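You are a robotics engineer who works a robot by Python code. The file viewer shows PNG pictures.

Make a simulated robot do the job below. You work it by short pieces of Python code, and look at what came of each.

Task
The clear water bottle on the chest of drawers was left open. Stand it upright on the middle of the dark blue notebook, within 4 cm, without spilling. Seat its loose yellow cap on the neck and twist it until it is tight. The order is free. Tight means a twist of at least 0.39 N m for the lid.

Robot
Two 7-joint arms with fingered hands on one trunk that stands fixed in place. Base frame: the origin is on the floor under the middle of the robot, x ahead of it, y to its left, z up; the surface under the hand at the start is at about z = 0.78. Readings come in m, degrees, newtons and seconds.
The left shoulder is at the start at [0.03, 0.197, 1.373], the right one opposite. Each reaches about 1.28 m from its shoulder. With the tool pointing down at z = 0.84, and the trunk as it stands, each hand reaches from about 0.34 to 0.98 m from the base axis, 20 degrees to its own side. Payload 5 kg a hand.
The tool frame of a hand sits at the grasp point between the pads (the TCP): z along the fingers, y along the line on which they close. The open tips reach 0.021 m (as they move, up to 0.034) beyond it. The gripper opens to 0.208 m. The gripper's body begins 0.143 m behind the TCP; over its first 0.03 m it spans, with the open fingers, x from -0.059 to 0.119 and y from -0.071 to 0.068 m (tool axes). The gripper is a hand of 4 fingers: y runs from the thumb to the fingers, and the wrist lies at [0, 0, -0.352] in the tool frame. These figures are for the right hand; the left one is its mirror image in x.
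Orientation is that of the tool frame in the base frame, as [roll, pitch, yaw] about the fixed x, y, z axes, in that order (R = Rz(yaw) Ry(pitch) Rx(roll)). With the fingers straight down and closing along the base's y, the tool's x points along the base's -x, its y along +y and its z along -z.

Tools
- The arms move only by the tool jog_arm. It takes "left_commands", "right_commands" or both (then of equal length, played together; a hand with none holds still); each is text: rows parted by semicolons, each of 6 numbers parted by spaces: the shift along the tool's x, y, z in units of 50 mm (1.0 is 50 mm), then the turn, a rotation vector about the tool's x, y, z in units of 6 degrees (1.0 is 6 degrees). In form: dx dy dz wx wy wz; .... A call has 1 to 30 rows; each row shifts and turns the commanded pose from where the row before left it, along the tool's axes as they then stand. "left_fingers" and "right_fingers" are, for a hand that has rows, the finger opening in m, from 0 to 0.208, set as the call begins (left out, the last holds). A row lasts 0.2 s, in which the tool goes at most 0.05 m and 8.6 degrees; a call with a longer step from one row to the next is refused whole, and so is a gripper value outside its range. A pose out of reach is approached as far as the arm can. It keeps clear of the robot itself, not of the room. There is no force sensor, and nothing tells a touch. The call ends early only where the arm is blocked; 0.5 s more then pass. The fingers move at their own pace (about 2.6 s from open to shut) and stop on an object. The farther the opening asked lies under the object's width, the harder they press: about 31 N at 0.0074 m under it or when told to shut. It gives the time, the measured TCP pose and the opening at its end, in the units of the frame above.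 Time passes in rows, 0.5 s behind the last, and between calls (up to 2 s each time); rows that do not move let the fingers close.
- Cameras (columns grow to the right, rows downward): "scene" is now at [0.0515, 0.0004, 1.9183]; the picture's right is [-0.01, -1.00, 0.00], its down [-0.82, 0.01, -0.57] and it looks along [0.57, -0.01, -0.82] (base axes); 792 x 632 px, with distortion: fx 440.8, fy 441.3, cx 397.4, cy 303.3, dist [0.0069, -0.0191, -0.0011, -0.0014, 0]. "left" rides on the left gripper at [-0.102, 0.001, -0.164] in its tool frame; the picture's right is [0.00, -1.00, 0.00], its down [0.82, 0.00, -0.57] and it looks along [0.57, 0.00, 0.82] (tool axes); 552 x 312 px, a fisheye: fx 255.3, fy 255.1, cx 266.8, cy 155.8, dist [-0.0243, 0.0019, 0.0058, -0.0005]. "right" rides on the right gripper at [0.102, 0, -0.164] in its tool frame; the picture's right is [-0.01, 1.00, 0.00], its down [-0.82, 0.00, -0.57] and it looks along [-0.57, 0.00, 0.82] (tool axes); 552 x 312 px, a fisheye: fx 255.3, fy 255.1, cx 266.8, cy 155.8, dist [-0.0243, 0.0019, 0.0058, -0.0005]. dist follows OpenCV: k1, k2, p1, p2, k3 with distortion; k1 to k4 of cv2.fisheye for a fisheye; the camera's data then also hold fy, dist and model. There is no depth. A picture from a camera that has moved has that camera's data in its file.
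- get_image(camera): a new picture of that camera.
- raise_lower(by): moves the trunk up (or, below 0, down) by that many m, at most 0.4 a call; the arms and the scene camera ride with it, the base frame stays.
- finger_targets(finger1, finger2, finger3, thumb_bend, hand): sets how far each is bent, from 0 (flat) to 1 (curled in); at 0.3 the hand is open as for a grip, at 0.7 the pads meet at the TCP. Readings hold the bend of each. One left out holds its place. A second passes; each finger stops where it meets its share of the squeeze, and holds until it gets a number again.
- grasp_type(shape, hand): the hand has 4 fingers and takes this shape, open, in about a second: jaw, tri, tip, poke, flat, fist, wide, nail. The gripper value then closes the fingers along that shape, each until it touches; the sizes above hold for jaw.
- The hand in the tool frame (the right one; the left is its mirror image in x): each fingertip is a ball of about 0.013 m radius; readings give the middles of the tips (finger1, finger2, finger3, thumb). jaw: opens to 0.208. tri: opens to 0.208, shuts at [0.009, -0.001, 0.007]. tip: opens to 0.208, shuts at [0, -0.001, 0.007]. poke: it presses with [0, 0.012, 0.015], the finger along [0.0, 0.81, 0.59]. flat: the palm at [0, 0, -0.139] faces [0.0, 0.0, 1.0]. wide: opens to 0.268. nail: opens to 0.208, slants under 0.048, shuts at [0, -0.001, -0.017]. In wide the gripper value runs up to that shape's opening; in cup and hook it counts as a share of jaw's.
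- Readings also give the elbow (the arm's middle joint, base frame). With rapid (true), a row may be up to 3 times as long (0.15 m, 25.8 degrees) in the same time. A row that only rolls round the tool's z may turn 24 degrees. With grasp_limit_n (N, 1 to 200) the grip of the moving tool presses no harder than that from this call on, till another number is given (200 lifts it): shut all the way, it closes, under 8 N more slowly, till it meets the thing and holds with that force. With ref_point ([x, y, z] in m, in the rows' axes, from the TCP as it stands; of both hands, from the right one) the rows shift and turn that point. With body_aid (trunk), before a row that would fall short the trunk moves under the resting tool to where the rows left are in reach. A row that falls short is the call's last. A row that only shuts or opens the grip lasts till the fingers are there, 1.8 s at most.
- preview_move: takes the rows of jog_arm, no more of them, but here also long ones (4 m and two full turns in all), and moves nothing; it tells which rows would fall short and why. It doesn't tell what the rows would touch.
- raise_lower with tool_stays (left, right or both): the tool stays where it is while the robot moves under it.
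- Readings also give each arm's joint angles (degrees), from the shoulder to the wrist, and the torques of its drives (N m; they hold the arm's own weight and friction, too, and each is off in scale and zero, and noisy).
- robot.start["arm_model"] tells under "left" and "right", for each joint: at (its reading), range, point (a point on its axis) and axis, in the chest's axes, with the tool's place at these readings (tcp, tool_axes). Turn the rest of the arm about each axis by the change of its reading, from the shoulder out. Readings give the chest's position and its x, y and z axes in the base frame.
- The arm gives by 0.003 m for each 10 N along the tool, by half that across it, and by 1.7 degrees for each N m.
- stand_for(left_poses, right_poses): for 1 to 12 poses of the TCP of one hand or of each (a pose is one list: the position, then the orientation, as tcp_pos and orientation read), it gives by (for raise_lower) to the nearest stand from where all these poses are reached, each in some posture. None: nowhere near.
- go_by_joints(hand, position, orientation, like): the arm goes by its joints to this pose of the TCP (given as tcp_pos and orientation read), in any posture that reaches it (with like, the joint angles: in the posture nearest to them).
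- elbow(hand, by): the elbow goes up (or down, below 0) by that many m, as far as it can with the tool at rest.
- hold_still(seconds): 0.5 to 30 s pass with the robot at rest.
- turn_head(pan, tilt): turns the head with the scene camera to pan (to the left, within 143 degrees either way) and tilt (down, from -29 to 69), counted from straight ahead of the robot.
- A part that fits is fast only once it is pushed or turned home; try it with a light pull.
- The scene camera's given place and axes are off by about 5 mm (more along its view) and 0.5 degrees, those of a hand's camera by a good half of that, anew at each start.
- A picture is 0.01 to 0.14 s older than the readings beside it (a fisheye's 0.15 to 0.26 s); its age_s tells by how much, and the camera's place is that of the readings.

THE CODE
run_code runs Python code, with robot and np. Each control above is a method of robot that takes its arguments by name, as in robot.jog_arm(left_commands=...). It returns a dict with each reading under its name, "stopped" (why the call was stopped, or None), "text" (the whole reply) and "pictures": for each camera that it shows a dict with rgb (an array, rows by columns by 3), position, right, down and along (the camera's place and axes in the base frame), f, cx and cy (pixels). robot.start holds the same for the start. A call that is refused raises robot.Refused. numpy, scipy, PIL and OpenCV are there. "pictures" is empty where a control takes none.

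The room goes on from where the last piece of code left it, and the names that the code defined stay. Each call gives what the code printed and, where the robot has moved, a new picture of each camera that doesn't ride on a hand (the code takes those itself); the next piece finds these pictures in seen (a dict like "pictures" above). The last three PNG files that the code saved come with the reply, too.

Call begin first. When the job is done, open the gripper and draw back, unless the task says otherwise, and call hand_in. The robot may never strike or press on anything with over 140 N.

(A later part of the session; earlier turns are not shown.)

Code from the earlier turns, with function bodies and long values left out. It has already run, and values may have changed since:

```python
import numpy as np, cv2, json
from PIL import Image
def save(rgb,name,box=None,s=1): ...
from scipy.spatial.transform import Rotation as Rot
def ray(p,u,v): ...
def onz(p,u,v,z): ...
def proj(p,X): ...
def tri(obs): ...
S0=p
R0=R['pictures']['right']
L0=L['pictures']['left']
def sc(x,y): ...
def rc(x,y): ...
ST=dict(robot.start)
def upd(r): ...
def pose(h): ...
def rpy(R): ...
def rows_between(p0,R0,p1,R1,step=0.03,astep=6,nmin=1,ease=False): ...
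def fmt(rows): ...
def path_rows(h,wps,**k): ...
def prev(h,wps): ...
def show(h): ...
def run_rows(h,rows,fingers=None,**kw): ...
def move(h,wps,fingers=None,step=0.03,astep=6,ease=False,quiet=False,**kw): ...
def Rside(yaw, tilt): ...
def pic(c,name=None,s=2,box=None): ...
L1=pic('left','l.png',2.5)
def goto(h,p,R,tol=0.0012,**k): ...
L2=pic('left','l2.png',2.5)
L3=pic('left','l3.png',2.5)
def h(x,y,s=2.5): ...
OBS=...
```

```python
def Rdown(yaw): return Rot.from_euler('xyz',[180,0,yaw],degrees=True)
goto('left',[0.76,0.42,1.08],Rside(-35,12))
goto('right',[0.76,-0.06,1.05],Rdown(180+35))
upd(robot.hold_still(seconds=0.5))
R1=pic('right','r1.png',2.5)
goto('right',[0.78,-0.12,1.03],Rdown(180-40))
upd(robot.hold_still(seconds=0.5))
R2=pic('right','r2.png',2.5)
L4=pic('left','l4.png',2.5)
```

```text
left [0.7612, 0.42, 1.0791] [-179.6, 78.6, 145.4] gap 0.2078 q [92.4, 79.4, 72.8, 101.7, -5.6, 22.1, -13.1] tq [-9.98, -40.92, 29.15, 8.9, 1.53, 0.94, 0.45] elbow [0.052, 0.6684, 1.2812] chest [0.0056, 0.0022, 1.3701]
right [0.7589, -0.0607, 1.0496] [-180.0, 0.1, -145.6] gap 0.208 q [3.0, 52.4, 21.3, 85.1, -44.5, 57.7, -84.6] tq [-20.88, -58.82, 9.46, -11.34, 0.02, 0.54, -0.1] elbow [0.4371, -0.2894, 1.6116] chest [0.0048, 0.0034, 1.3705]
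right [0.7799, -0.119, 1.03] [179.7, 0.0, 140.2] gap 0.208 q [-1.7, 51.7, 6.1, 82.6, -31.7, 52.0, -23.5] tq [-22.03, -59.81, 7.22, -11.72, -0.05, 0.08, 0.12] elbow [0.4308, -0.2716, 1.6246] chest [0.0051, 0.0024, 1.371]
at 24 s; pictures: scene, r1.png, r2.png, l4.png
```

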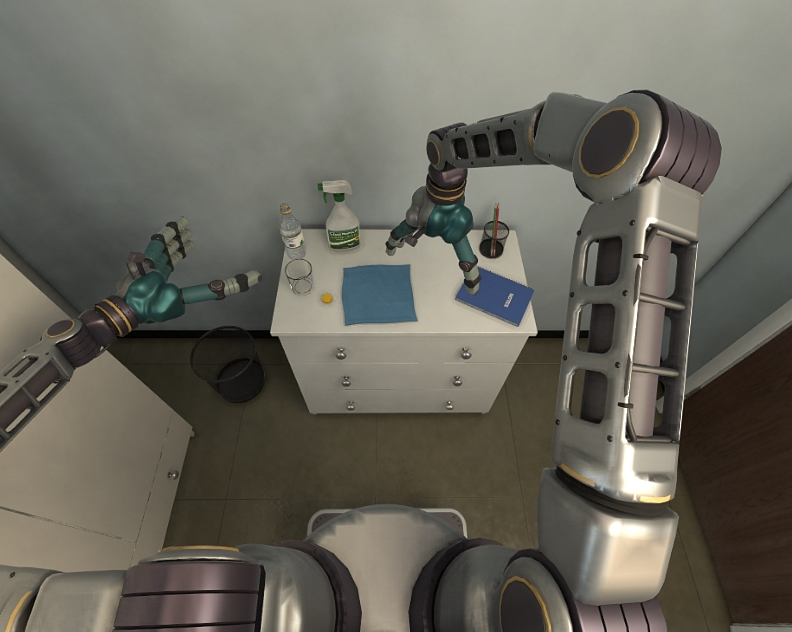

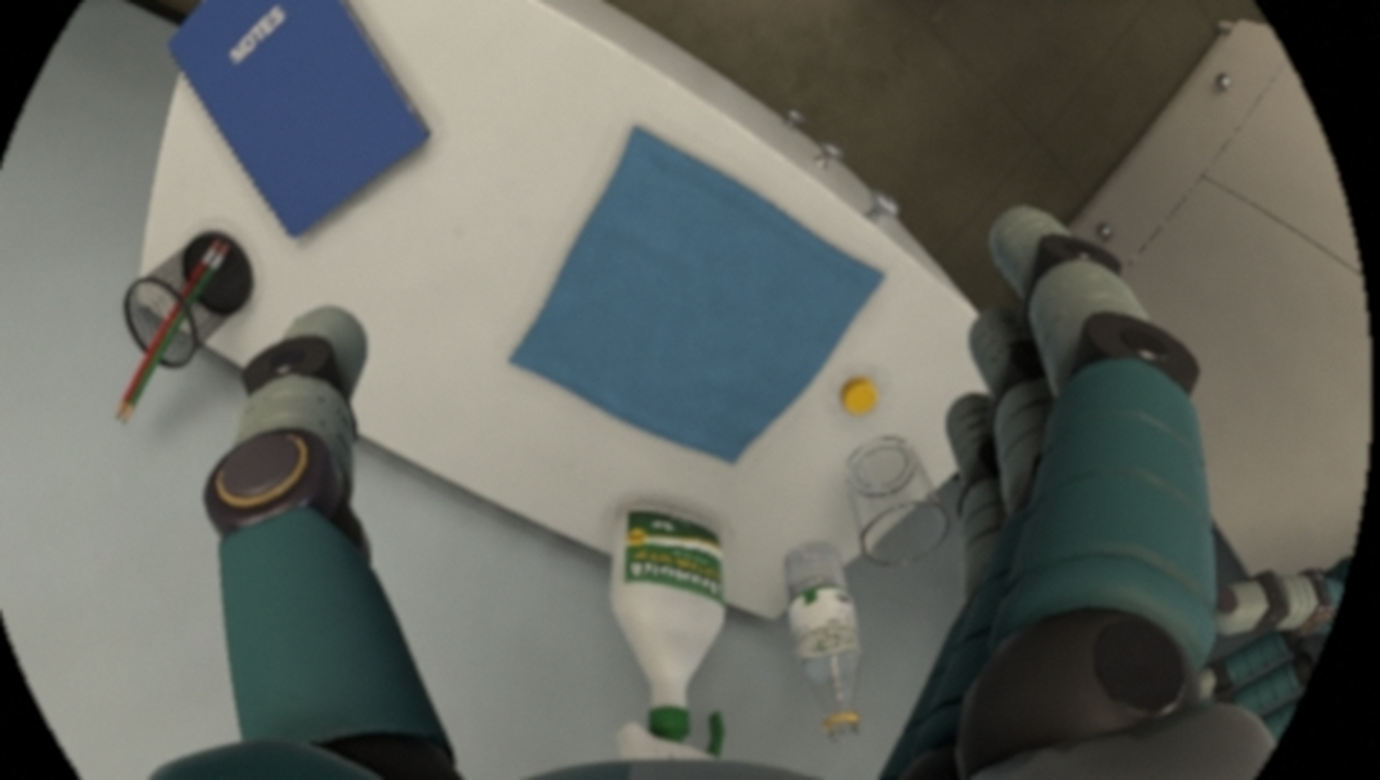

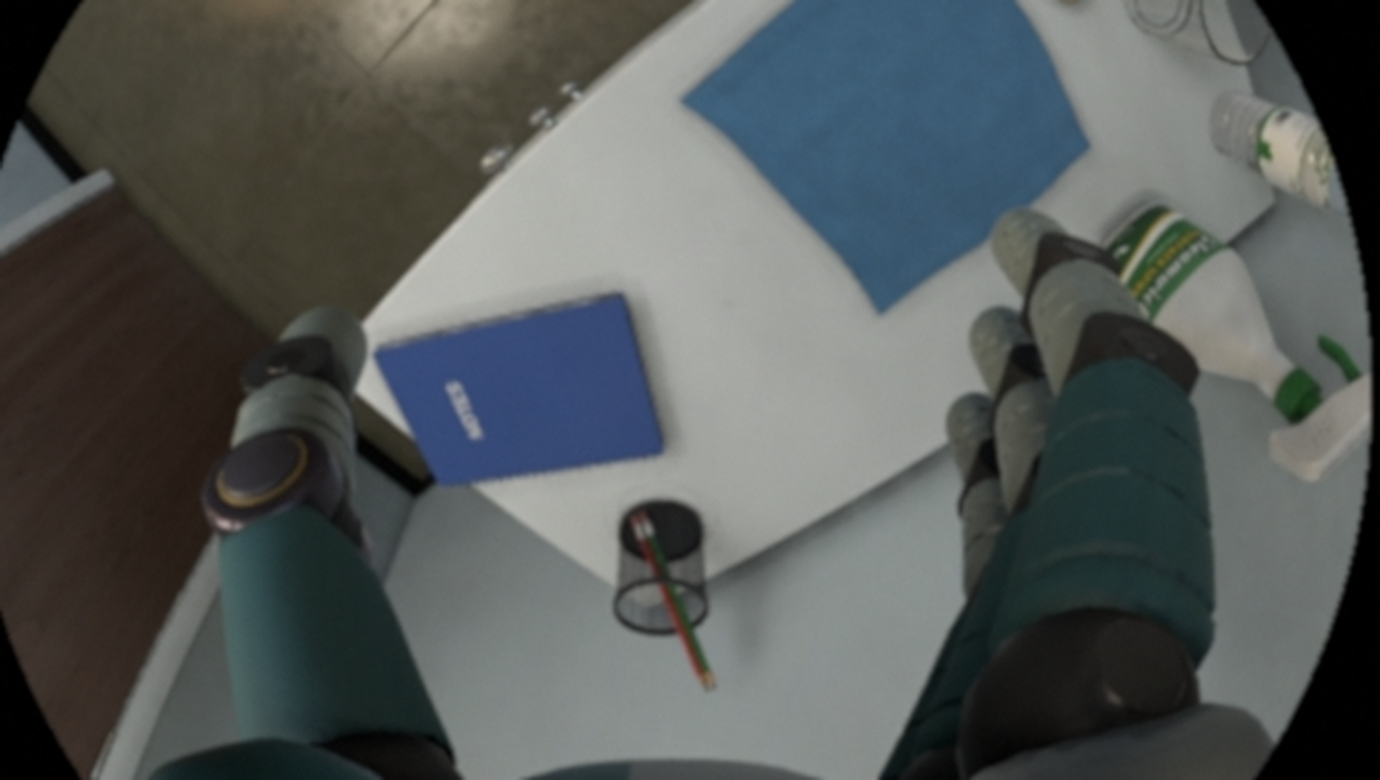

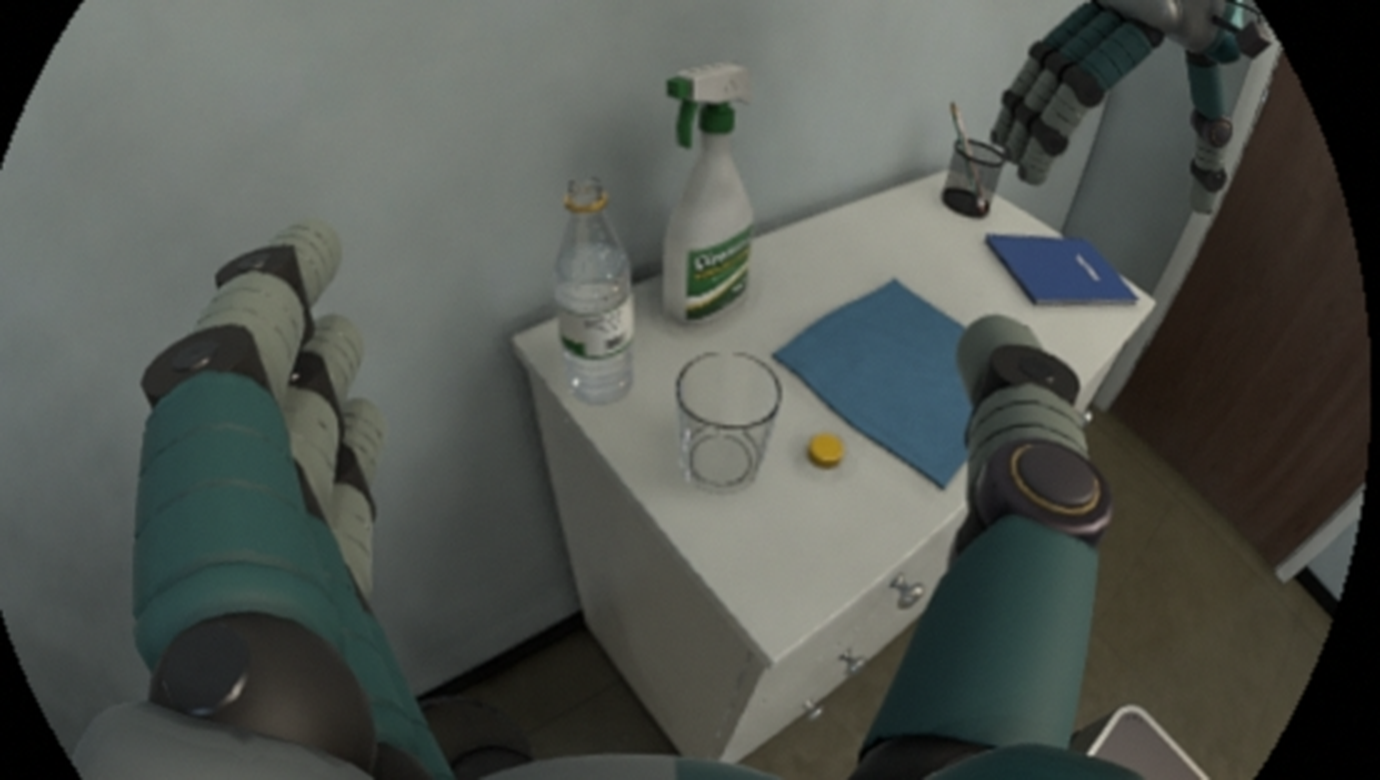

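```python
from scipy.optimize import least_squares
for P in (L0,L1,L2,L3,L4): P['cam']='left'
for P in (R0,R1,R2): P['cam']='right'
S0['cam']='scene'
OBS['cap']+=[(R1,*h(859,396)),(L4,*h(826,448))]
OBS['mouth']+=[(L4,*h(584,186))]
OBS['clothBL']+=[(R1,*h(734,464)),(R2,*h(1091,146)),(L4,*h(771,355))]
OBS['clothFR']+=[(R1,*h(636,125)),(R2,*h(681,99))]
OBS['clothFL']+=[(R1,*h(885,274)),(L4,*h(943,487))]
OBS['clothBR']+=[(R1,*h(509,360)),(R2,*h(881,314)),(L4,*h(895,280))]
OBS['nb1']+=[(R1,*h(294,237)),(R2,*h(662,453)),(L4,*h(986,236))]
OBS['nb2']+=[(R1,*h(168,45)),(R2,*h(440,486)),(L4,*h(1085,239))]
OBS['nb3']+=[(R2,*h(375,354)),(L4,*h(1136,299))]
OBS['nb4']+=[(R1,*h(429,134)),(R2,*h(621,298)),(L4,*h(1036,299))]
OBS['topFL']+=[(L4,*h(772,661))]
OBS['topFR']+=[(L4,*h(1156,301))]
OBS['topBL']+=[(L4,*h(512,339)),(R1,*h(775,620)),(R2,*h(1275,204))]
OBS['glassrim']+=[(L4,*h(728,389)),(R1,*h(905,534))]
OBS['nozzle']+=[(L4,*h(677,88))]
OBS['pencil']=[(R1,*h(123,421)),(R2,*h(711,690)),(L4,*h(953,104)),(L1,*h(1040,58)),(L2,*h(1247,320)),(L3,*h(1107,151)),(R0,*rc(390,449))]
CAL={c:np.zeros(6) for c in('left','right','scene')}
def corr(p,c=None):
    c=CAL[p['cam']] if c is None else c
    M=np.stack([p['right'],p['down'],p['along']],1)
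    U,_,Vt=np.linalg.svd(M);M=U@Vt
    q=dict(p); q['position']=np.array(p['position'])+M@c[:3]
    M2=M@Rot.from_rotvec(c[3:]).as_matrix()
    q['right'],q['down'],q['along']=M2.T
    return q
def bundle(OBS,verbose=True):
    names=list(OBS); X0=np.array([tri([(corr(p),u,v) for p,u,v in OBS[n]])[0] for n in names])
    cams=['left','right','scene']
    def res(x,det=False):
        cal={c:x[6*i:6*i+6] for i,c in enumerate(cams)};X=x[18:].reshape(-1,3);r=[];cache={}
        for n,Xn in zip(names,X):
            for p,u,v in OBS[n]:
                if id(p) not in cache: cache[id(p)]=corr(p,cal[p['cam']])
                e=(proj(cache[id(p)],Xn)[0]-[u,v]); r+=list(e/0.5)
                if det and np.linalg.norm(e)>1: print('  big',n,p['cam'],e)
        for c in cams:
            k=1 if c=='scene' else 0.6
            r+=list(cal[c][:3]/(0.005*k))+list(cal[c][3:]/(np.radians(0.5)*k))
        return np.array(r)
    s=least_squares(res,np.concatenate([np.concatenate([CAL[c] for c in cams]),X0.ravel()]),loss='soft_l1',x_scale=0.003)
    cov=np.linalg.inv(s.jac.T@s.jac); sd=np.sqrt(np.diag(cov))
    for i,c in enumerate(cams):
        CAL[c]=s.x[6*i:6*i+6]; print(c,CAL[c][:3]*1000,np.degrees(CAL[c][3:]),'sd',sd[6*i:6*i+3]*1000,np.degrees(sd[6*i+3:6*i+6]))
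    r=res(s.x,True); print('rms px',np.sqrt(np.mean(r[:-18]**2))*0.5)
    PT=dict(zip(names,s.x[18:].reshape(-1,3)))
    for i,n in enumerate(names): print(n,PT[n],sd[18+3*i:21+3*i]*1000)
    return PT
PT=bundle(OBS)
print('nb centre',np.mean([PT['nb%d'%i] for i in(1,2,3,4)],0))
```

```text
left [ 2.5203  2.277  -4.5662] [ 0.0693  0.2106 -0.4622] sd [1.5168 1.7048 2.004 ] [0.0993 0.134  0.1147]
right [1.7227 1.5188 1.7644] [-0.0169 -0.1396 -0.4273] sd [1.3118 1.6472 1.8482] [0.1291 0.1391 0.1175]
scene [3.8432 0.9263 7.6833] [-0.4856  0.658  -1.0842] sd [6.0466 4.6272 3.4515] [0.199  0.248  0.1346]
  big topFR right [-0.228  -1.0234]
  big topBL right [-0.1519 -1.058 ]
rms px 0.3439090487195696
cap [0.8362 0.1892 0.7866] [0.8339 0.977  2.5327]
mouth [1.0218 0.3084 0.9897] [1.2896 1.0122 2.493 ]
clothBL [0.9564 0.148  0.7833] [1.0826 0.7892 2.3797]
clothFR [ 0.7575 -0.0885  0.7847] [0.673  0.6624 2.5175]
clothFL [0.741  0.1288 0.7813] [0.7447 1.0059 2.6032]
clothBR [ 0.9722 -0.0698  0.7854] [1.243  0.9411 2.5957]
nb1 [ 0.9659 -0.2791  0.7919] [1.3538 1.4582 2.6718]
nb2 [ 0.8686 -0.458   0.7967] [1.3247 2.1041 2.9016]
nb3 [ 0.742  -0.3891  0.7946] [1.0589 2.0492 2.8881]
nb4 [ 0.8374 -0.2096  0.7899] [0.911  1.0088 2.6407]
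topFL [0.7175 0.3482 0.7741] [0.9297 0.9808 2.7059]
topFR [ 0.7191 -0.445   0.7843] [1.3232 2.0144 2.924 ]
topBL [1.1329 0.351  0.7762] [2.0684 1.1602 2.7513]
glassrim [0.8841 0.2707 0.8669] [0.8318 0.8592 2.3416]
nozzle [1.0541 0.2016 1.0376] [1.3944 1.1255 2.3891]
pencil [ 1.1089 -0.3436  0.9313] [2.0016 1.9471 2.4751]
nb centre [ 0.8535 -0.334   0.7933]
at 24 s; pictures: none, as the robot has not moved
```

```python
r=upd(robot.raise_lower(by=-0.09,tool_stays='both')); show('left'); show('right')
if ST['left_elbow'][1]<0.72:
    r=upd(robot.raise_lower(by=-0.08,tool_stays='both')); show('left'); show('right')
print(r['text'])
for yaw in (180,150,210):
    prev('right',[([0.836,0.189,0.95],Rdown(yaw)),([0.836,0.189,0.795],None)])
```

```text
left [0.7617, 0.4196, 1.0793] [-179.6, 78.5, 145.4] gap 0.2078 q [92.9, 70.9, 76.0, 105.9, 0.1, 20.7, -10.0] tq [-9.74, -38.7, 29.69, 4.91, 1.26, 0.98, 0.18] elbow [0.0465, 0.6785, 1.2649] chest [0.0049, 0.0022, 1.2826]
right [0.7815, -0.1214, 1.0308] [179.7, -0.1, 140.0] gap 0.208 q [-2.9, 46.0, 7.9, 81.2, -29.7, 59.4, -24.9] tq [-22.54, -58.0, 7.71, -14.47, -0.36, 0.24, -0.03] elbow [0.4024, -0.2747, 1.5771] chest [0.0049, 0.0022, 1.2826]
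left [0.76, 0.4202, 1.0801] [-179.6, 78.4, 145.5] gap 0.2078 q [93.8, 63.6, 80.4, 107.9, 3.2, 21.0, -5.0] tq [-10.87, -38.07, 29.4, 1.82, 1.21, 0.51, 0.31] elbow [0.0434, 0.6756, 1.2478] chest [0.0042, 0.0015, 1.1999]
right [0.7813, -0.1214, 1.0305] [179.7, -0.1, 140.0] gap 0.208 q [-4.4, 42.0, 9.2, 77.8, -27.9, 67.0, -26.2] tq [-22.43, -56.97, 8.12, -14.93, -0.06, 0.4, -0.17] elbow [0.3803, -0.2767, 1.5209] chest [0.0042, 0.0015, 1.1999]
time_s: 27.9
left_tcp_pos: [0.76, 0.4202, 1.0801]
left_orientation: [-179.6, 78.4, 145.5]
left_finger_gap: 0.2078
left_shape: jaw
left_bend: [0.3, 0.3, 0.3, 0.3]
left_fingertips: [[-0.037, 0.1179, 0.0077], [0.0004, 0.1176, 0.0082], [0.0367, 0.117, 0.0079], [-0.0005, -0.1179, 0.006]]
left_joint angles: [93.8, 63.6, 80.4, 107.9, 3.2, 21.0, -5.0]
left_joint torques: [-10.87, -38.07, 29.4, 1.82, 1.21, 0.51, 0.31]
left_elbow: [0.0434, 0.6756, 1.2478]
right_tcp_pos: [0.7813, -0.1214, 1.0305]
right_orientation: [179.7, -0.1, 140.0]
right_finger_gap: 0.208
right_shape: jaw
right_bend: [0.3, 0.3, 0.3, 0.3]
right_fingertips: [[0.0368, 0.1162, 0.0092], [0.0002, 0.1162, 0.0091], [-0.0371, 0.1156, 0.0091], [-0.0004, -0.1194, 0.006]]
right_joint angles: [-4.4, 42.0, 9.2, 77.8, -27.9, 67.0, -26.2]
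right_joint torques: [-22.43, -56.97, 8.12, -14.93, -0.06, 0.4, -0.17]
right_elbow: [0.3803, -0.2767, 1.5209]
trunk travel left (down, up): [-0.055, 0.435]
chest position: [0.0042, 0.0015, 1.1999]
chest axes: [[1.0, 0.0, -0.0038], [0.0, 1.0, -0.0019], [0.0038, 0.0019, 1.0]]
head pan, tilt: [-0.7, 55.2]
every row is in reach
right fingertips at the last pose, as now bent (base frame): [[0.797, 0.305, 0.784], [0.834, 0.305, 0.784], [0.871, 0.305, 0.784], [0.835, 0.07, 0.788]]
every row is in reach
right fingertips at the last pose, as now bent (base frame): [[0.86, 0.308, 0.784], [0.892, 0.289, 0.784], [0.924, 0.271, 0.784], [0.775, 0.086, 0.788]]
every row is in reach
right fingertips at the last pose, as now bent (base frame): [[0.744, 0.27, 0.784], [0.776, 0.289, 0.784], [0.808, 0.308, 0.784], [0.894, 0.086, 0.788]]
at 28 s; pictures: scene
```

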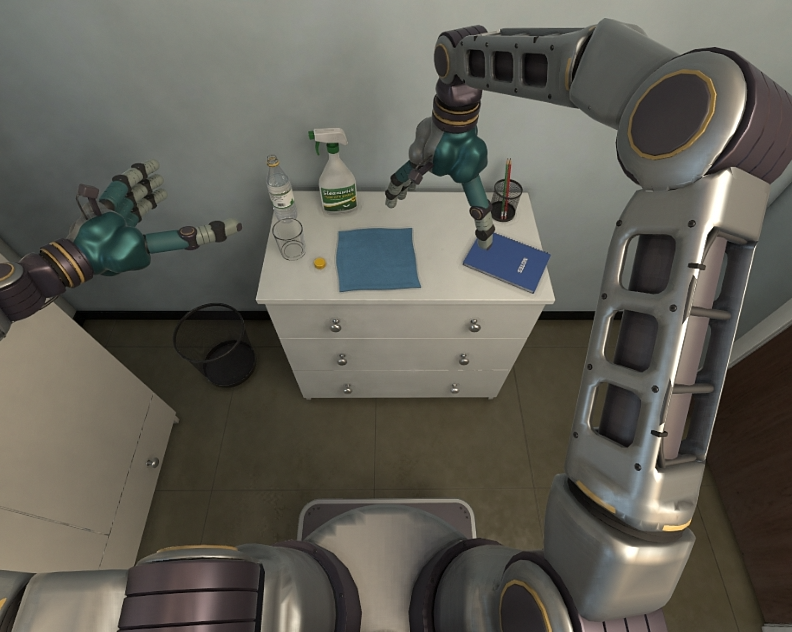

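```python
goto('right',[0.85,0.0,0.95],Rdown(120))
goto('left',[0.72,0.27,1.00],Rside(-60,0))
ims=[]
def tips(hh): return ST[hh+'_fingertips'],ST[hh+'_bend'],ST[hh+'_finger_gap']
def zoom(p,X,half=40,s=6):
    u,v=proj(corr(p),X)[0]; u=int(round(u));v=int(round(v))
    im=Image.fromarray(p['rgb']).crop((u-half,v-half,u+half,v+half)).resize((2*half*s,2*half*s),Image.BICUBIC)
    return np.array(im)
def pic(c,name=None,s=2.5,box=None):
    p=dict(robot.get_image(camera=c)['pictures'][c]); p['cam']=c
    if c!='scene': p['tool']=pose(c)
    if name: save(p['rgb'],name,box,s)
    return p
top=[];bot=[]
for sh in ('jaw','tip','tri','nail'):
    upd(robot.grasp_type(shape=sh,hand='right'))
    upd(robot.jog_arm(right_commands='0 0 0 0 0 0',right_fingers=0.03))
    upd(robot.hold_still(seconds=1.0))
    print(sh,tips('right'))
    a=pic('left');b=pic('right')
    top.append(zoom(a,pose('right')[0]+[0,0,0.03],half=60,s=4)); bot.append(zoom(b,pose('right')[0],half=120,s=2))
Image.fromarray(np.vstack([np.hstack(top),np.hstack(bot)])).save('shapes.png')
save(a['rgb'],'l.png',None,2)
```

```text
right [0.8506, -0.0007, 0.95] [-179.9, -0.1, 120.1] gap 0.208 q [-12.7, 59.9, 4.6, 58.5, -24.9, 69.0, -4.4] tq [-25.92, -64.74, 5.02, -16.02, 0.04, 0.11, -0.3] elbow [0.4575, -0.1756, 1.4288] chest [0.0058, 0.0015, 1.2]
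left [0.7202, 0.2697, 0.9995] [-153.7, 89.8, 146.5] gap 0.2078 q [84.7, 81.4, 74.8, 99.0, -2.1, 44.1, -16.1] tq [-11.27, -39.24, 28.69, 9.32, 3.13, 1.36, 0.23] elbow [0.1129, 0.6622, 1.0984] chest [0.0047, 0.0025, 1.2037]
jaw ([[0.0372, 0.0263, 0.008], [0.0004, 0.0273, 0.008], [-0.0372, 0.0273, 0.0077], [0.0001, -0.0306, 0.0061]], [0.64, 0.64, 0.64, 0.64], 0.0303)
tip ([[0.037, 0.1641, -0.0198], [0.0002, 0.0271, 0.0081], [-0.0367, 0.1635, -0.0191], [-0.0005, -0.0304, 0.0057]], [0.0, 0.64, 0.0, 0.64], 0.0294)
tri ([[0.0378, 0.0272, 0.0079], [-0.0003, 0.0283, 0.0078], [-0.0366, 0.1642, -0.0205], [-0.0008, -0.0297, 0.0065]], [0.64, 0.64, 0.0, 0.64], 0.0298)
nail ([[0.037, 0.1647, -0.0186], [0.0001, 0.0272, -0.0163], [-0.0363, 0.1637, -0.0204], [-0.0005, -0.0308, -0.0184]], [0.0, 0.7, 0.0, 0.54], 0.0292)
at 56 s; pictures: scene, shapes.png, l.png
```

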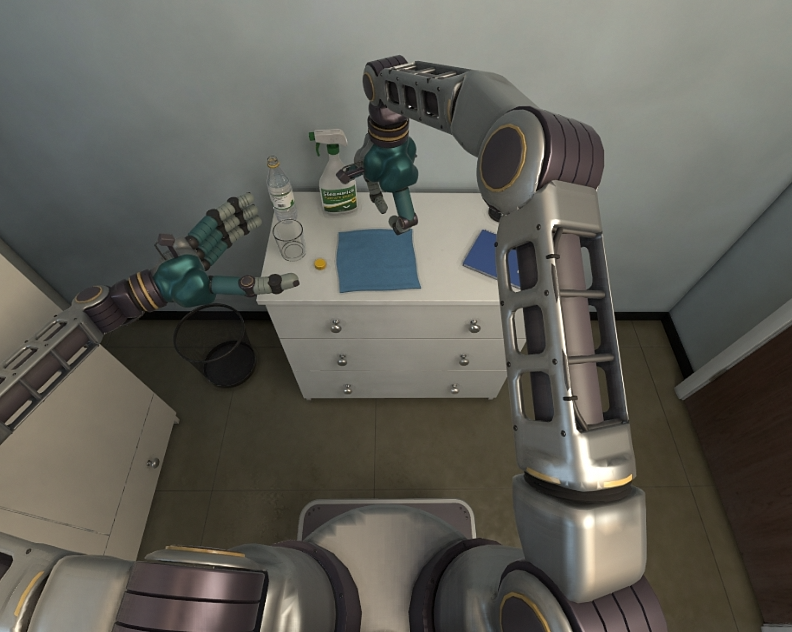

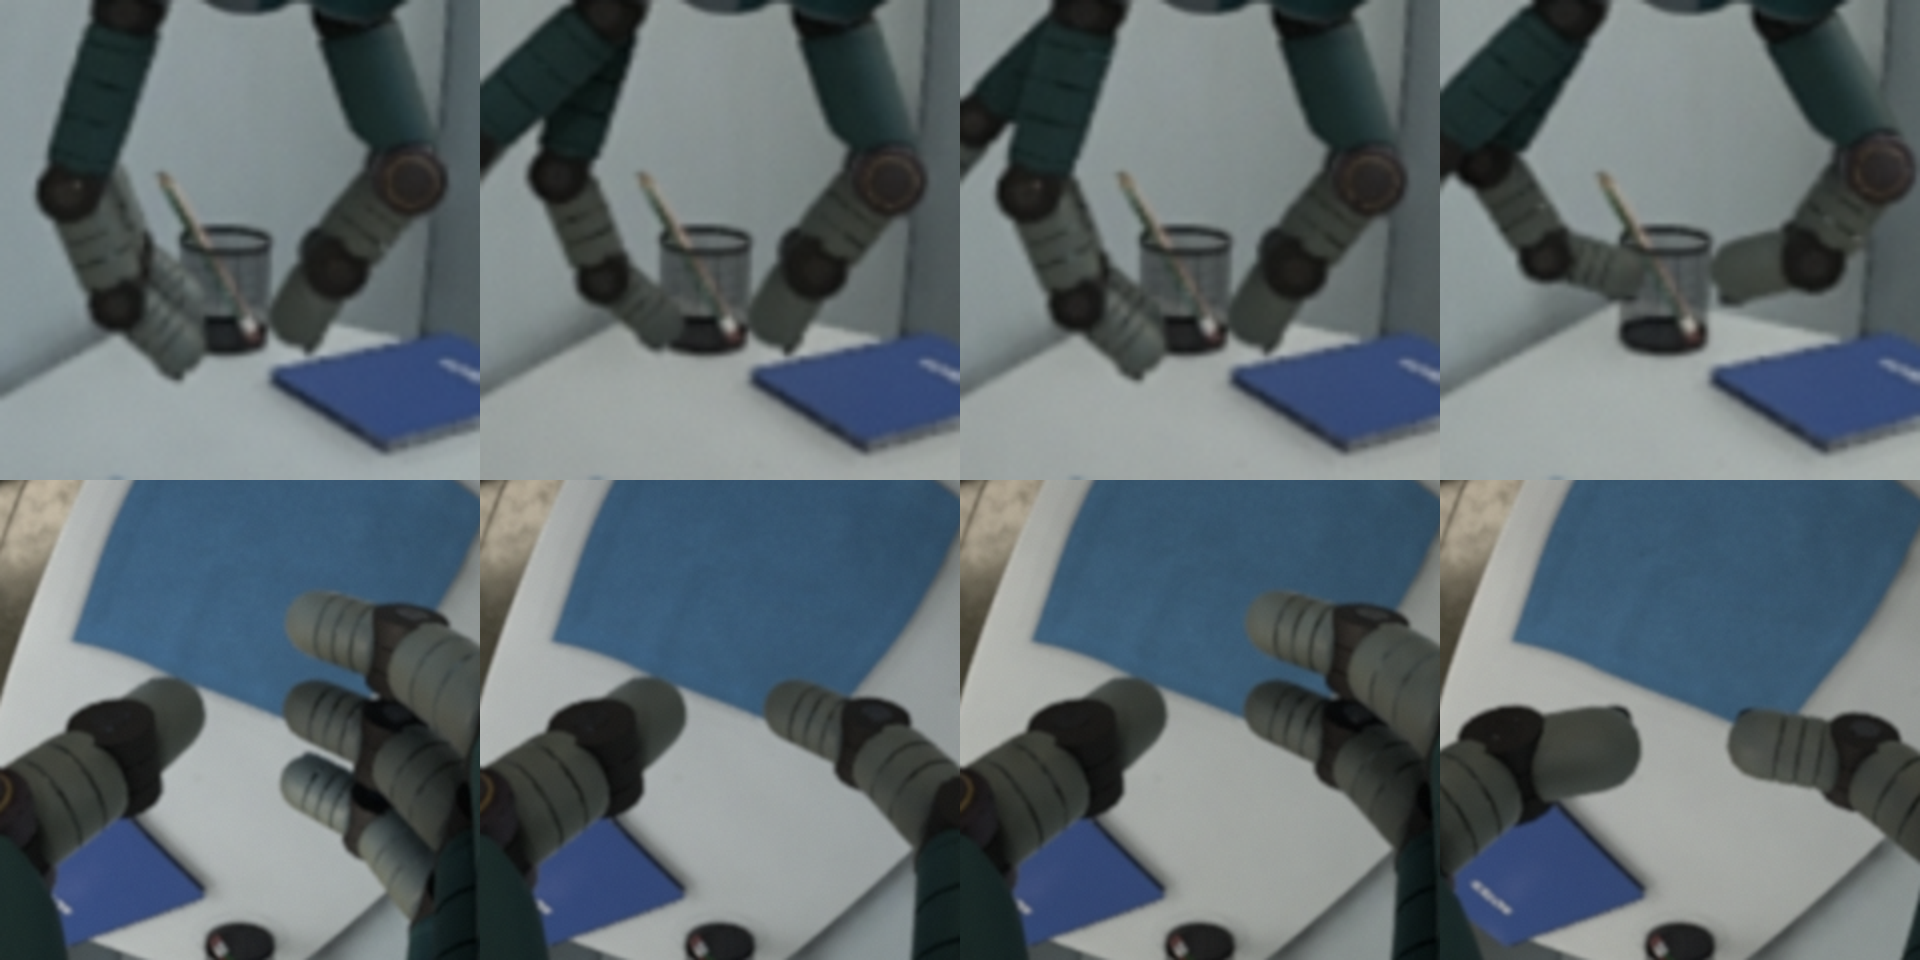

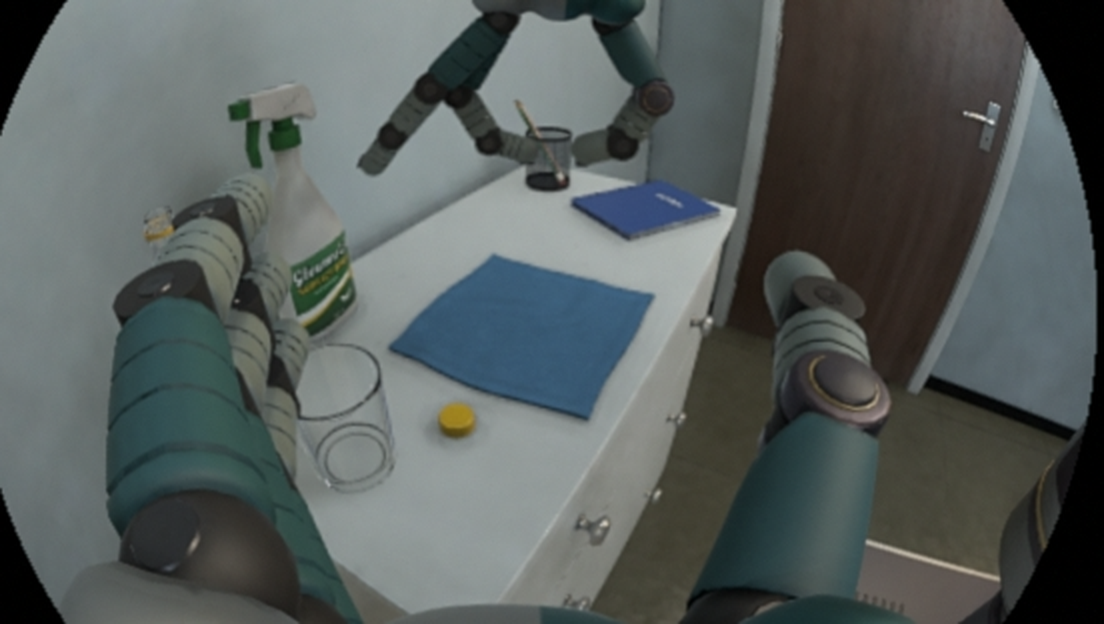

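```python
L5=a
upd(robot.grasp_type(shape='tip',hand='right'))
goto('right',[0.85,-0.08,0.98],Rdown(200),fingers=0.06)
goto('left',[0.68,0.24,0.95],Rside(-15,0))
goto('left',[0.73,0.22,0.86],Rside(-15,0))
upd(robot.hold_still(seconds=0.5))
L6=pic('left','l.png',2)
Image.fromarray(np.hstack([zoom(L5,PT['cap'],25,12),zoom(L6,PT['cap'],25,12)])).save('z.png')
```

```text
right [0.8494, -0.0805, 0.9804] [179.9, -0.1, -160.0] gap 0.0609 q [-1.1, 55.6, 19.5, 61.8, -37.2, 73.2, -83.1] tq [-26.23, -62.12, 7.91, -13.45, 0.01, 0.47, -0.13] elbow [0.4474, -0.2566, 1.4323] chest [0.0045, 0.0027, 1.2008]
left [0.6805, 0.2397, 0.9518] [64.3, 89.5, 49.3] gap 0.2078 q [104.1, 108.9, 68.6, 137.3, -15.6, -23.0, -31.8] tq [-6.53, -18.69, 18.95, 22.04, -2.16, 2.65, 0.22] elbow [-0.041, 0.5551, 0.888] chest [0.0047, 0.0008, 1.1996]
left [0.7296, 0.2219, 0.8599] [168.2, 89.7, 153.0] gap 0.2078 q [97.7, 111.1, 62.8, 124.8, -40.2, -20.7, -10.0] tq [-7.66, -18.11, 18.12, 22.74, -2.37, 0.75, 0.41] elbow [0.0095, 0.5458, 0.873] chest [0.0043, 0.0011, 1.2012]
at 68 s; pictures: scene, l.png, z.png
```

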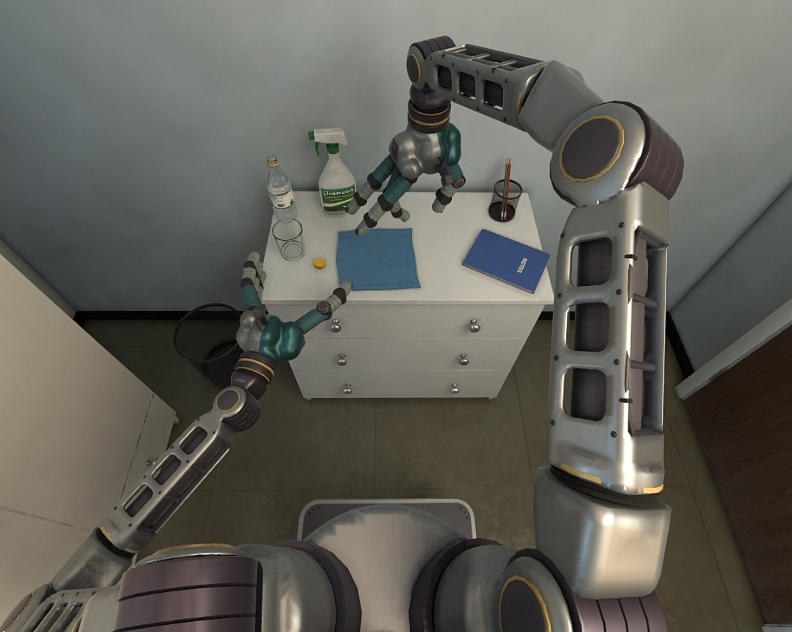

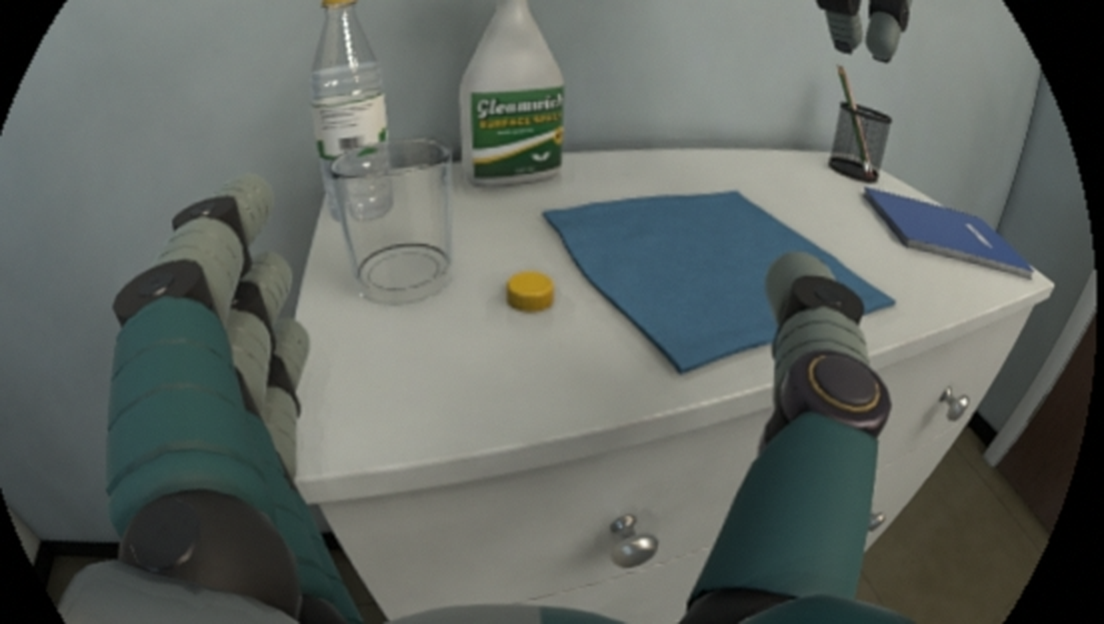

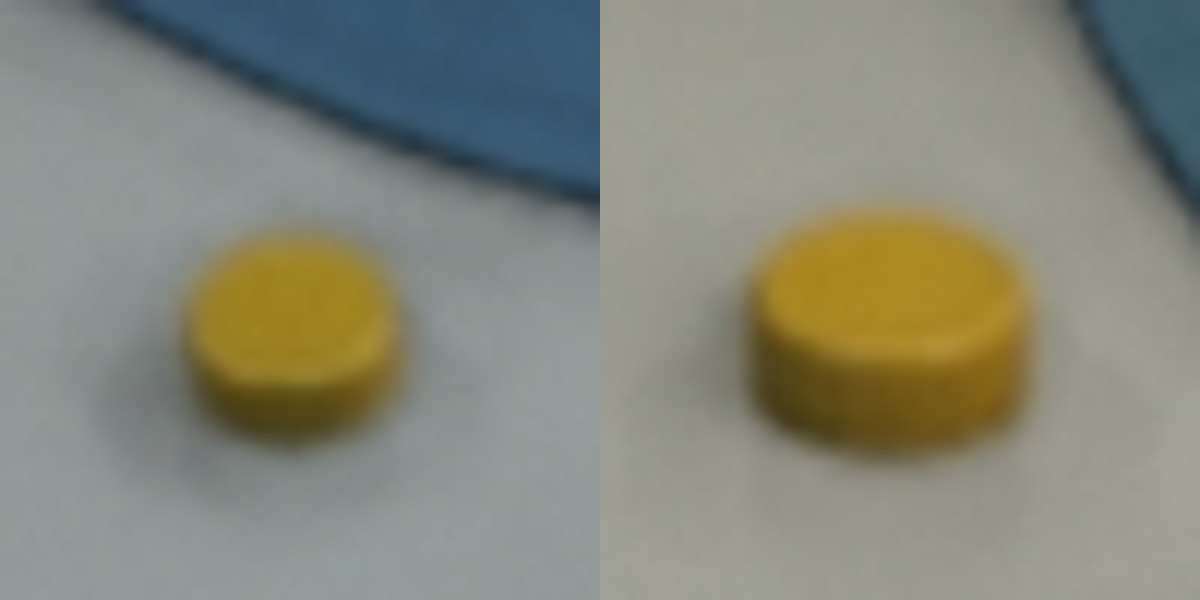

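```python
goto('left',[0.60,0.36,0.93],Rside(-30,5))
prev('right',[([0.836,0.189,0.95],Rdown(225)),([0.836,0.189,0.795],None)])
goto('right',[0.82,0.12,0.97],Rdown(225),fingers=0.05)
R3=pic('right')
goto('right',[0.836,0.189,0.93],Rdown(225))
upd(robot.hold_still(seconds=0.5))
R4=pic('right','r.png',2)
L7=pic('left','l.png',2)
print(tips('right'))
```

```text
left [0.6002, 0.3604, 0.9309] [179.8, 85.1, 150.0] gap 0.2078 q [115.8, 92.2, 76.5, 126.9, -30.4, 15.2, -0.7] tq [-3.97, -26.85, 23.37, 15.51, 0.96, 0.03, 0.2] elbow [-0.1446, 0.6087, 1.0235] chest [0.0048, 0.0024, 1.2002]
every row is in reach
right fingertips at the last pose, as now bent (base frame): [[0.695, 0.28, 0.814], [0.807, 0.22, 0.786], [0.747, 0.332, 0.815], [0.869, 0.157, 0.788]]
right [0.8177, 0.1189, 0.9699] [-179.7, 0.1, -135.0] gap 0.049 q [-13.3, 64.4, 22.6, 56.1, -40.1, 75.3, -94.8] tq [-24.48, -65.07, 8.06, -15.34, -0.17, 0.56, -0.1] elbow [0.4661, -0.1443, 1.4019] chest [0.0045, 0.0026, 1.201]
right [0.8348, 0.1894, 0.9297] [-179.8, -0.2, -134.9] gap 0.049 q [-18.8, 75.1, 21.7, 40.8, -39.9, 78.8, -96.0] tq [-23.8, -69.94, 7.04, -13.63, 0.0, 0.49, 0.15] elbow [0.472, -0.0667, 1.3404] chest [0.0044, 0.0045, 1.2005]
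([[0.0369, 0.1643, -0.0202], [0.0001, 0.0383, 0.0082], [-0.0365, 0.1611, -0.0169], [0.0001, -0.0396, 0.0059]], [0.0, 0.6, 0.01, 0.61], 0.049)
at 77 s; pictures: scene, r.png, l.png
```

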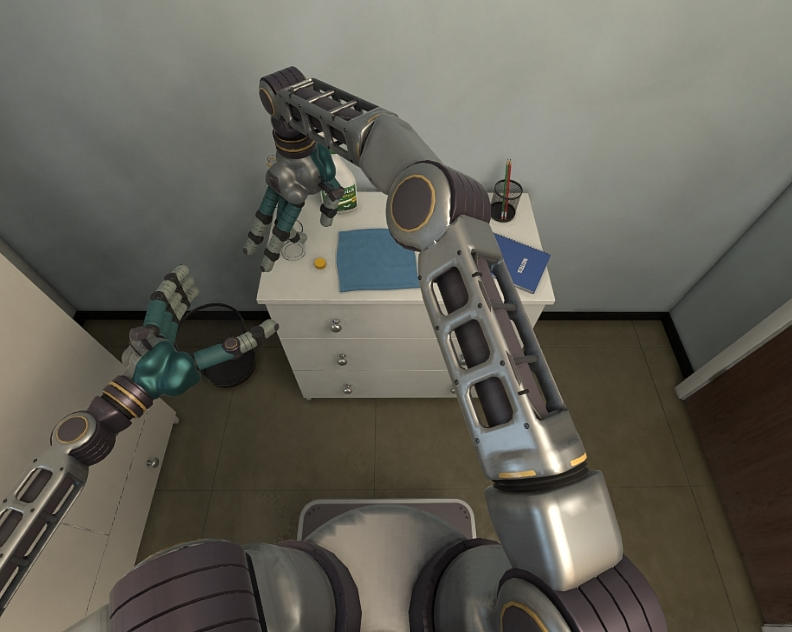

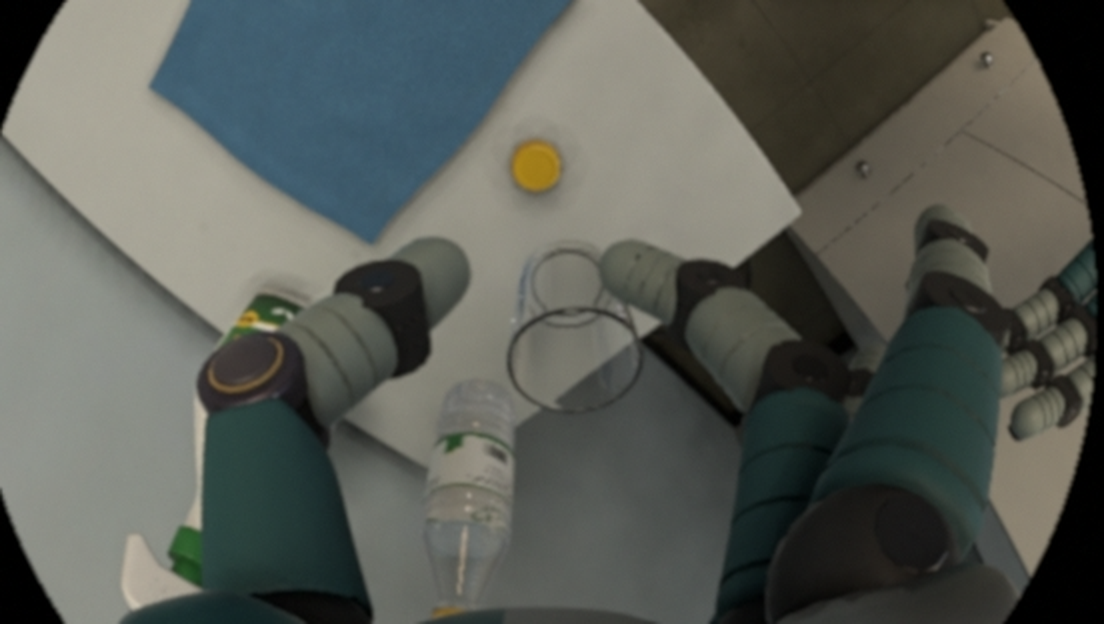

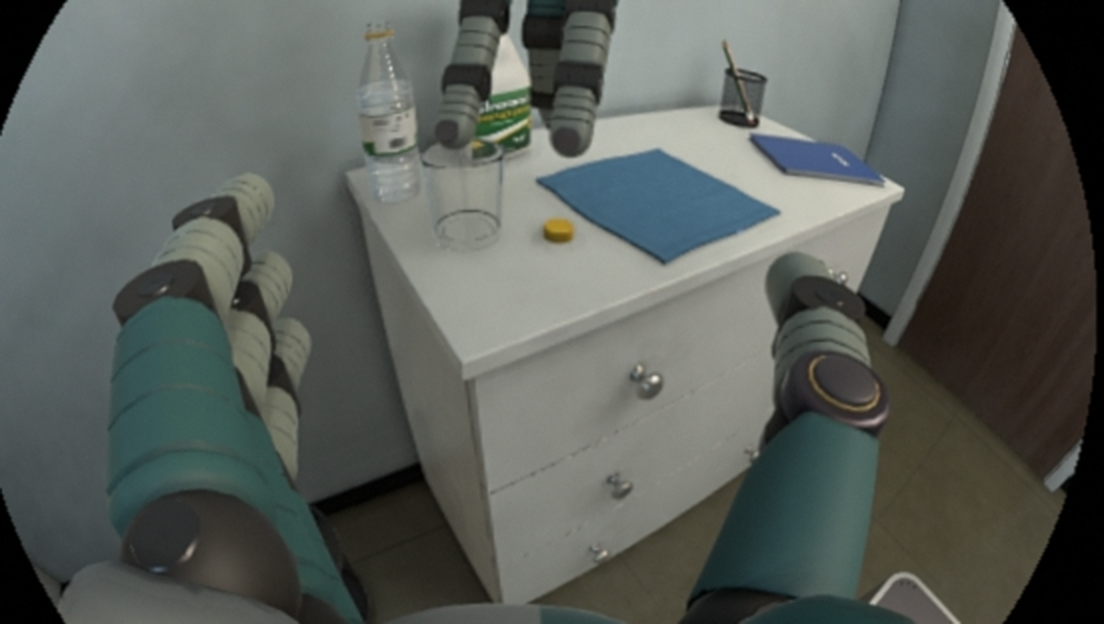

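```python
def yellow_blob(p,X,half=25):
    u,v=proj(corr(p),X)[0]; u=int(round(u));v=int(round(v))
    x0,y0=max(u-half,0),max(v-half,0)
    a=p['rgb'][y0:v+half,x0:u+half].astype(float)
    a=cv2.resize(a,None,fx=4,fy=4,interpolation=cv2.INTER_CUBIC)
    sat=((a[...,0]+a[...,1])/2-a[...,2])/((a[...,0]+a[...,1])/2+1)
    lo=np.median(sat); hi=np.percentile(sat[sat>lo+0.3],50)
    m=(sat>lo+(hi-lo)*0.45).astype(np.uint8)
    n,lab,st,cen=cv2.connectedComponentsWithStats(m)
    i=1+np.argmax(st[1:,4])
    return (cen[i]+.5)/4-.5+[x0,y0],st[i,2]/4,st[i,3]/4
capobs=[]
for P in (L1,L2,L3,L4,L5,L6,L7,R1,R3,R4,S0):
    try:
        c,w,hh=yellow_blob(P,PT['cap']); capobs.append((P,c[0],c[1]))
        print(P['cam'],c,w,hh,'dia',w/P['f']*np.linalg.norm(P['position']-PT['cap']))
    except Exception as e: print(e)
OBS['cap']=capobs
OBS['clothBL']+=[(R4,*rc(372,244)),(L6,*rc(542,212)),(L7,*rc(536,180)),(L5,*rc(389,348))]
OBS['clothBR']+=[(R4,*rc(150,88)),(L6,*rc(737,191)),(L7,*rc(658,149)),(L5,*rc(493,255))]
OBS['clothFL']+=[(L6,*rc(680,371)),(L7,*rc(665,259)),(L5,*rc(589,416))]
OBS['clothFR']+=[(L6,*rc(896,301)),(L7,*rc(780,211)),(L5,*rc(655,294))]
OBS['topFL']+=[(R4,*rc(801,212)),(L7,*rc(462,364))]
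OBS['topFR']+=[(L6,*rc(1055,285)),(L7,*rc(905,189))]
OBS['pencil']+=[(L6,*rc(839,66)),(L7,*rc(725,41)),(L5,*rc(517,100))]
OBS['glassrim']+=[(R4,*rc(575,361))]
OBS['mouth']+=[(L7,*rc(378,24))]
PT=bundle(OBS)
def sphere_outline(p,C,r,n=40):
    o=p['position'];d=C-o;D=np.linalg.norm(d);d/=D
    a=np.cross(d,[0.1,0.2,1]);a/=np.linalg.norm(a);b=np.cross(d,a)
    t=np.linspace(0,2*np.pi,n)
    return C-d*r*r/D+r*np.sqrt(1-r*r/D/D)*(np.outer(np.cos(t),a)+np.outer(np.sin(t),b))
def circle(C,r,axis=(0,0,1),n=40):
    d=np.array(axis,float);d/=np.linalg.norm(d);a=np.cross(d,[1,0.1,0]);a/=np.linalg.norm(a);b=np.cross(d,a)
    t=np.linspace(0,2*np.pi,n); return np.array(C)+r*(np.outer(np.cos(t),a)+np.outer(np.sin(t),b))
def overlay(p,curves,X,half=(60,40),s=8,dots=True):
    q=corr(p);u,v=proj(q,X)[0]; u=int(round(u));v=int(round(v))
    x0,y0=u-half[0],v-half[1]
    im=np.array(Image.fromarray(p['rgb']).crop((x0,y0,u+half[0],v+half[1])).resize((2*half[0]*s,2*half[1]*s),Image.BICUBIC))
    cols=[(255,0,0),(0,255,0),(0,255,255),(255,0,255)]
    for i,c in enumerate(curves):
        for a in (proj(q,c)-[x0,y0]+.5)*s-.5:
            cv2.circle(im,(int(round(a[0])),int(round(a[1]))),1,cols[i%4],-1)
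    return im
def tipsW(hh):
    p0,Rr=pose(hh); return p0+Rr.apply(np.array(ST[hh+'_fingertips']))
T=tipsW('right');q=corr(R4)
im=overlay(R4,[sphere_outline(q,T[1],0.013),sphere_outline(q,T[3],0.015),circle(PT['cap']+[0,0,.0065],.015),circle(PT['cap']-[0,0,.0065],.015)],pose('right')[0]-[0,0,0.04],half=(80,55),s=8)
Image.fromarray(im).save('z.png')
```

```text
left [348.4768 174.9122] 14.0 14.0 dia 0.03206534976023738
left [282.2532 232.2196] 16.75 16.75 dia 0.03215854867786246
left [328.8437 240.9916] 19.0 18.5 dia 0.03240059631654731
left [329.8234 179.8351] 14.25 13.75 dia 0.03130748271519272
left [227.9879 209.6712] 18.25 17.25 dia 0.031146035373645777
left [264.7031 145.3122] 23.5 20.5 dia 0.030091239605803448
left [278.9025 114.7916] 15.25 12.0 dia 0.030924666519565987
right [343.2311 157.8422] 14.0 14.5 dia 0.0302394862299798
right [291.5272 110.1748] 20.5 21.75 dia 0.031048882678545824
right [267.5417  82.5406] 24.5 25.5 dia 0.031175195122369458
scene [326.3372 298.071 ] 11.0 10.25 dia 0.03468747104204005
left [ 3.4336  2.5496 -3.4822] [ 0.0836  0.098  -0.2995] sd [0.9901 1.517  1.4804] [0.0779 0.0887 0.0722]
right [1.0655 0.141  2.6292] [-0.056  -0.1144 -0.2227] sd [0.9624 1.3752 1.486 ] [0.1047 0.1155 0.0885]
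scene [2.4756 1.4103 7.1744] [-0.507   0.7109 -0.88  ] sd [5.2316 4.7604 3.1234] [0.2024 0.2142 0.1087]
  big cap right [0.263  2.3997]
  big clothBL left [-0.1222 -0.9938]
  big clothFL left [ 1.2722 -0.0406]
  big clothFL left [-0.0611  1.3619]
  big clothBR right [0.8709 0.9148]
  big clothBR right [-0.037  -1.0702]
  big nb4 left [-0.2411  1.1309]
  big topFR right [-0.4046 -1.0741]
  big topBL right [-0.2873 -1.2283]
rms px 0.414146897819936
cap [0.8367 0.1902 0.7826] [0.58   0.6078 1.6574]
mouth [1.0224 0.3077 0.9887] [1.2877 0.7962 2.0514]
clothBL [0.9572 0.1479 0.7819] [0.8561 0.5972 1.7355]
clothFR [ 0.7574 -0.0884  0.7827] [0.5904 0.618  1.6074]
clothFL [0.7415 0.129  0.7812] [0.6078 0.7972 1.668 ]
clothBR [ 0.9736 -0.0698  0.7827] [1.115  0.8263 1.8062]
nb1 [ 0.9662 -0.2802  0.7887] [1.3416 1.4297 2.2413]
nb2 [ 0.8684 -0.4594  0.7927] [1.2696 1.9725 2.4141]
nb3 [ 0.7415 -0.3899  0.7909] [1.0127 1.9718 2.3559]
nb4 [ 0.8375 -0.2099  0.7869] [0.8725 0.9702 2.1604]
topFL [0.7179 0.3492 0.7739] [0.6346 0.6824 1.8593]
topFR [ 0.7183 -0.4465  0.7793] [1.1071 1.8264 2.1781]
topBL [1.1339 0.3507 0.7754] [1.8765 1.0151 2.3339]
glassrim [0.8842 0.2707 0.8659] [0.7055 0.658  1.8568]
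nozzle [1.054  0.2009 1.0368] [1.3686 0.911  1.9838]
pencil [ 1.1097 -0.346   0.9277] [1.6332 1.6082 1.8508]
at 77 s; pictures: z.png
```

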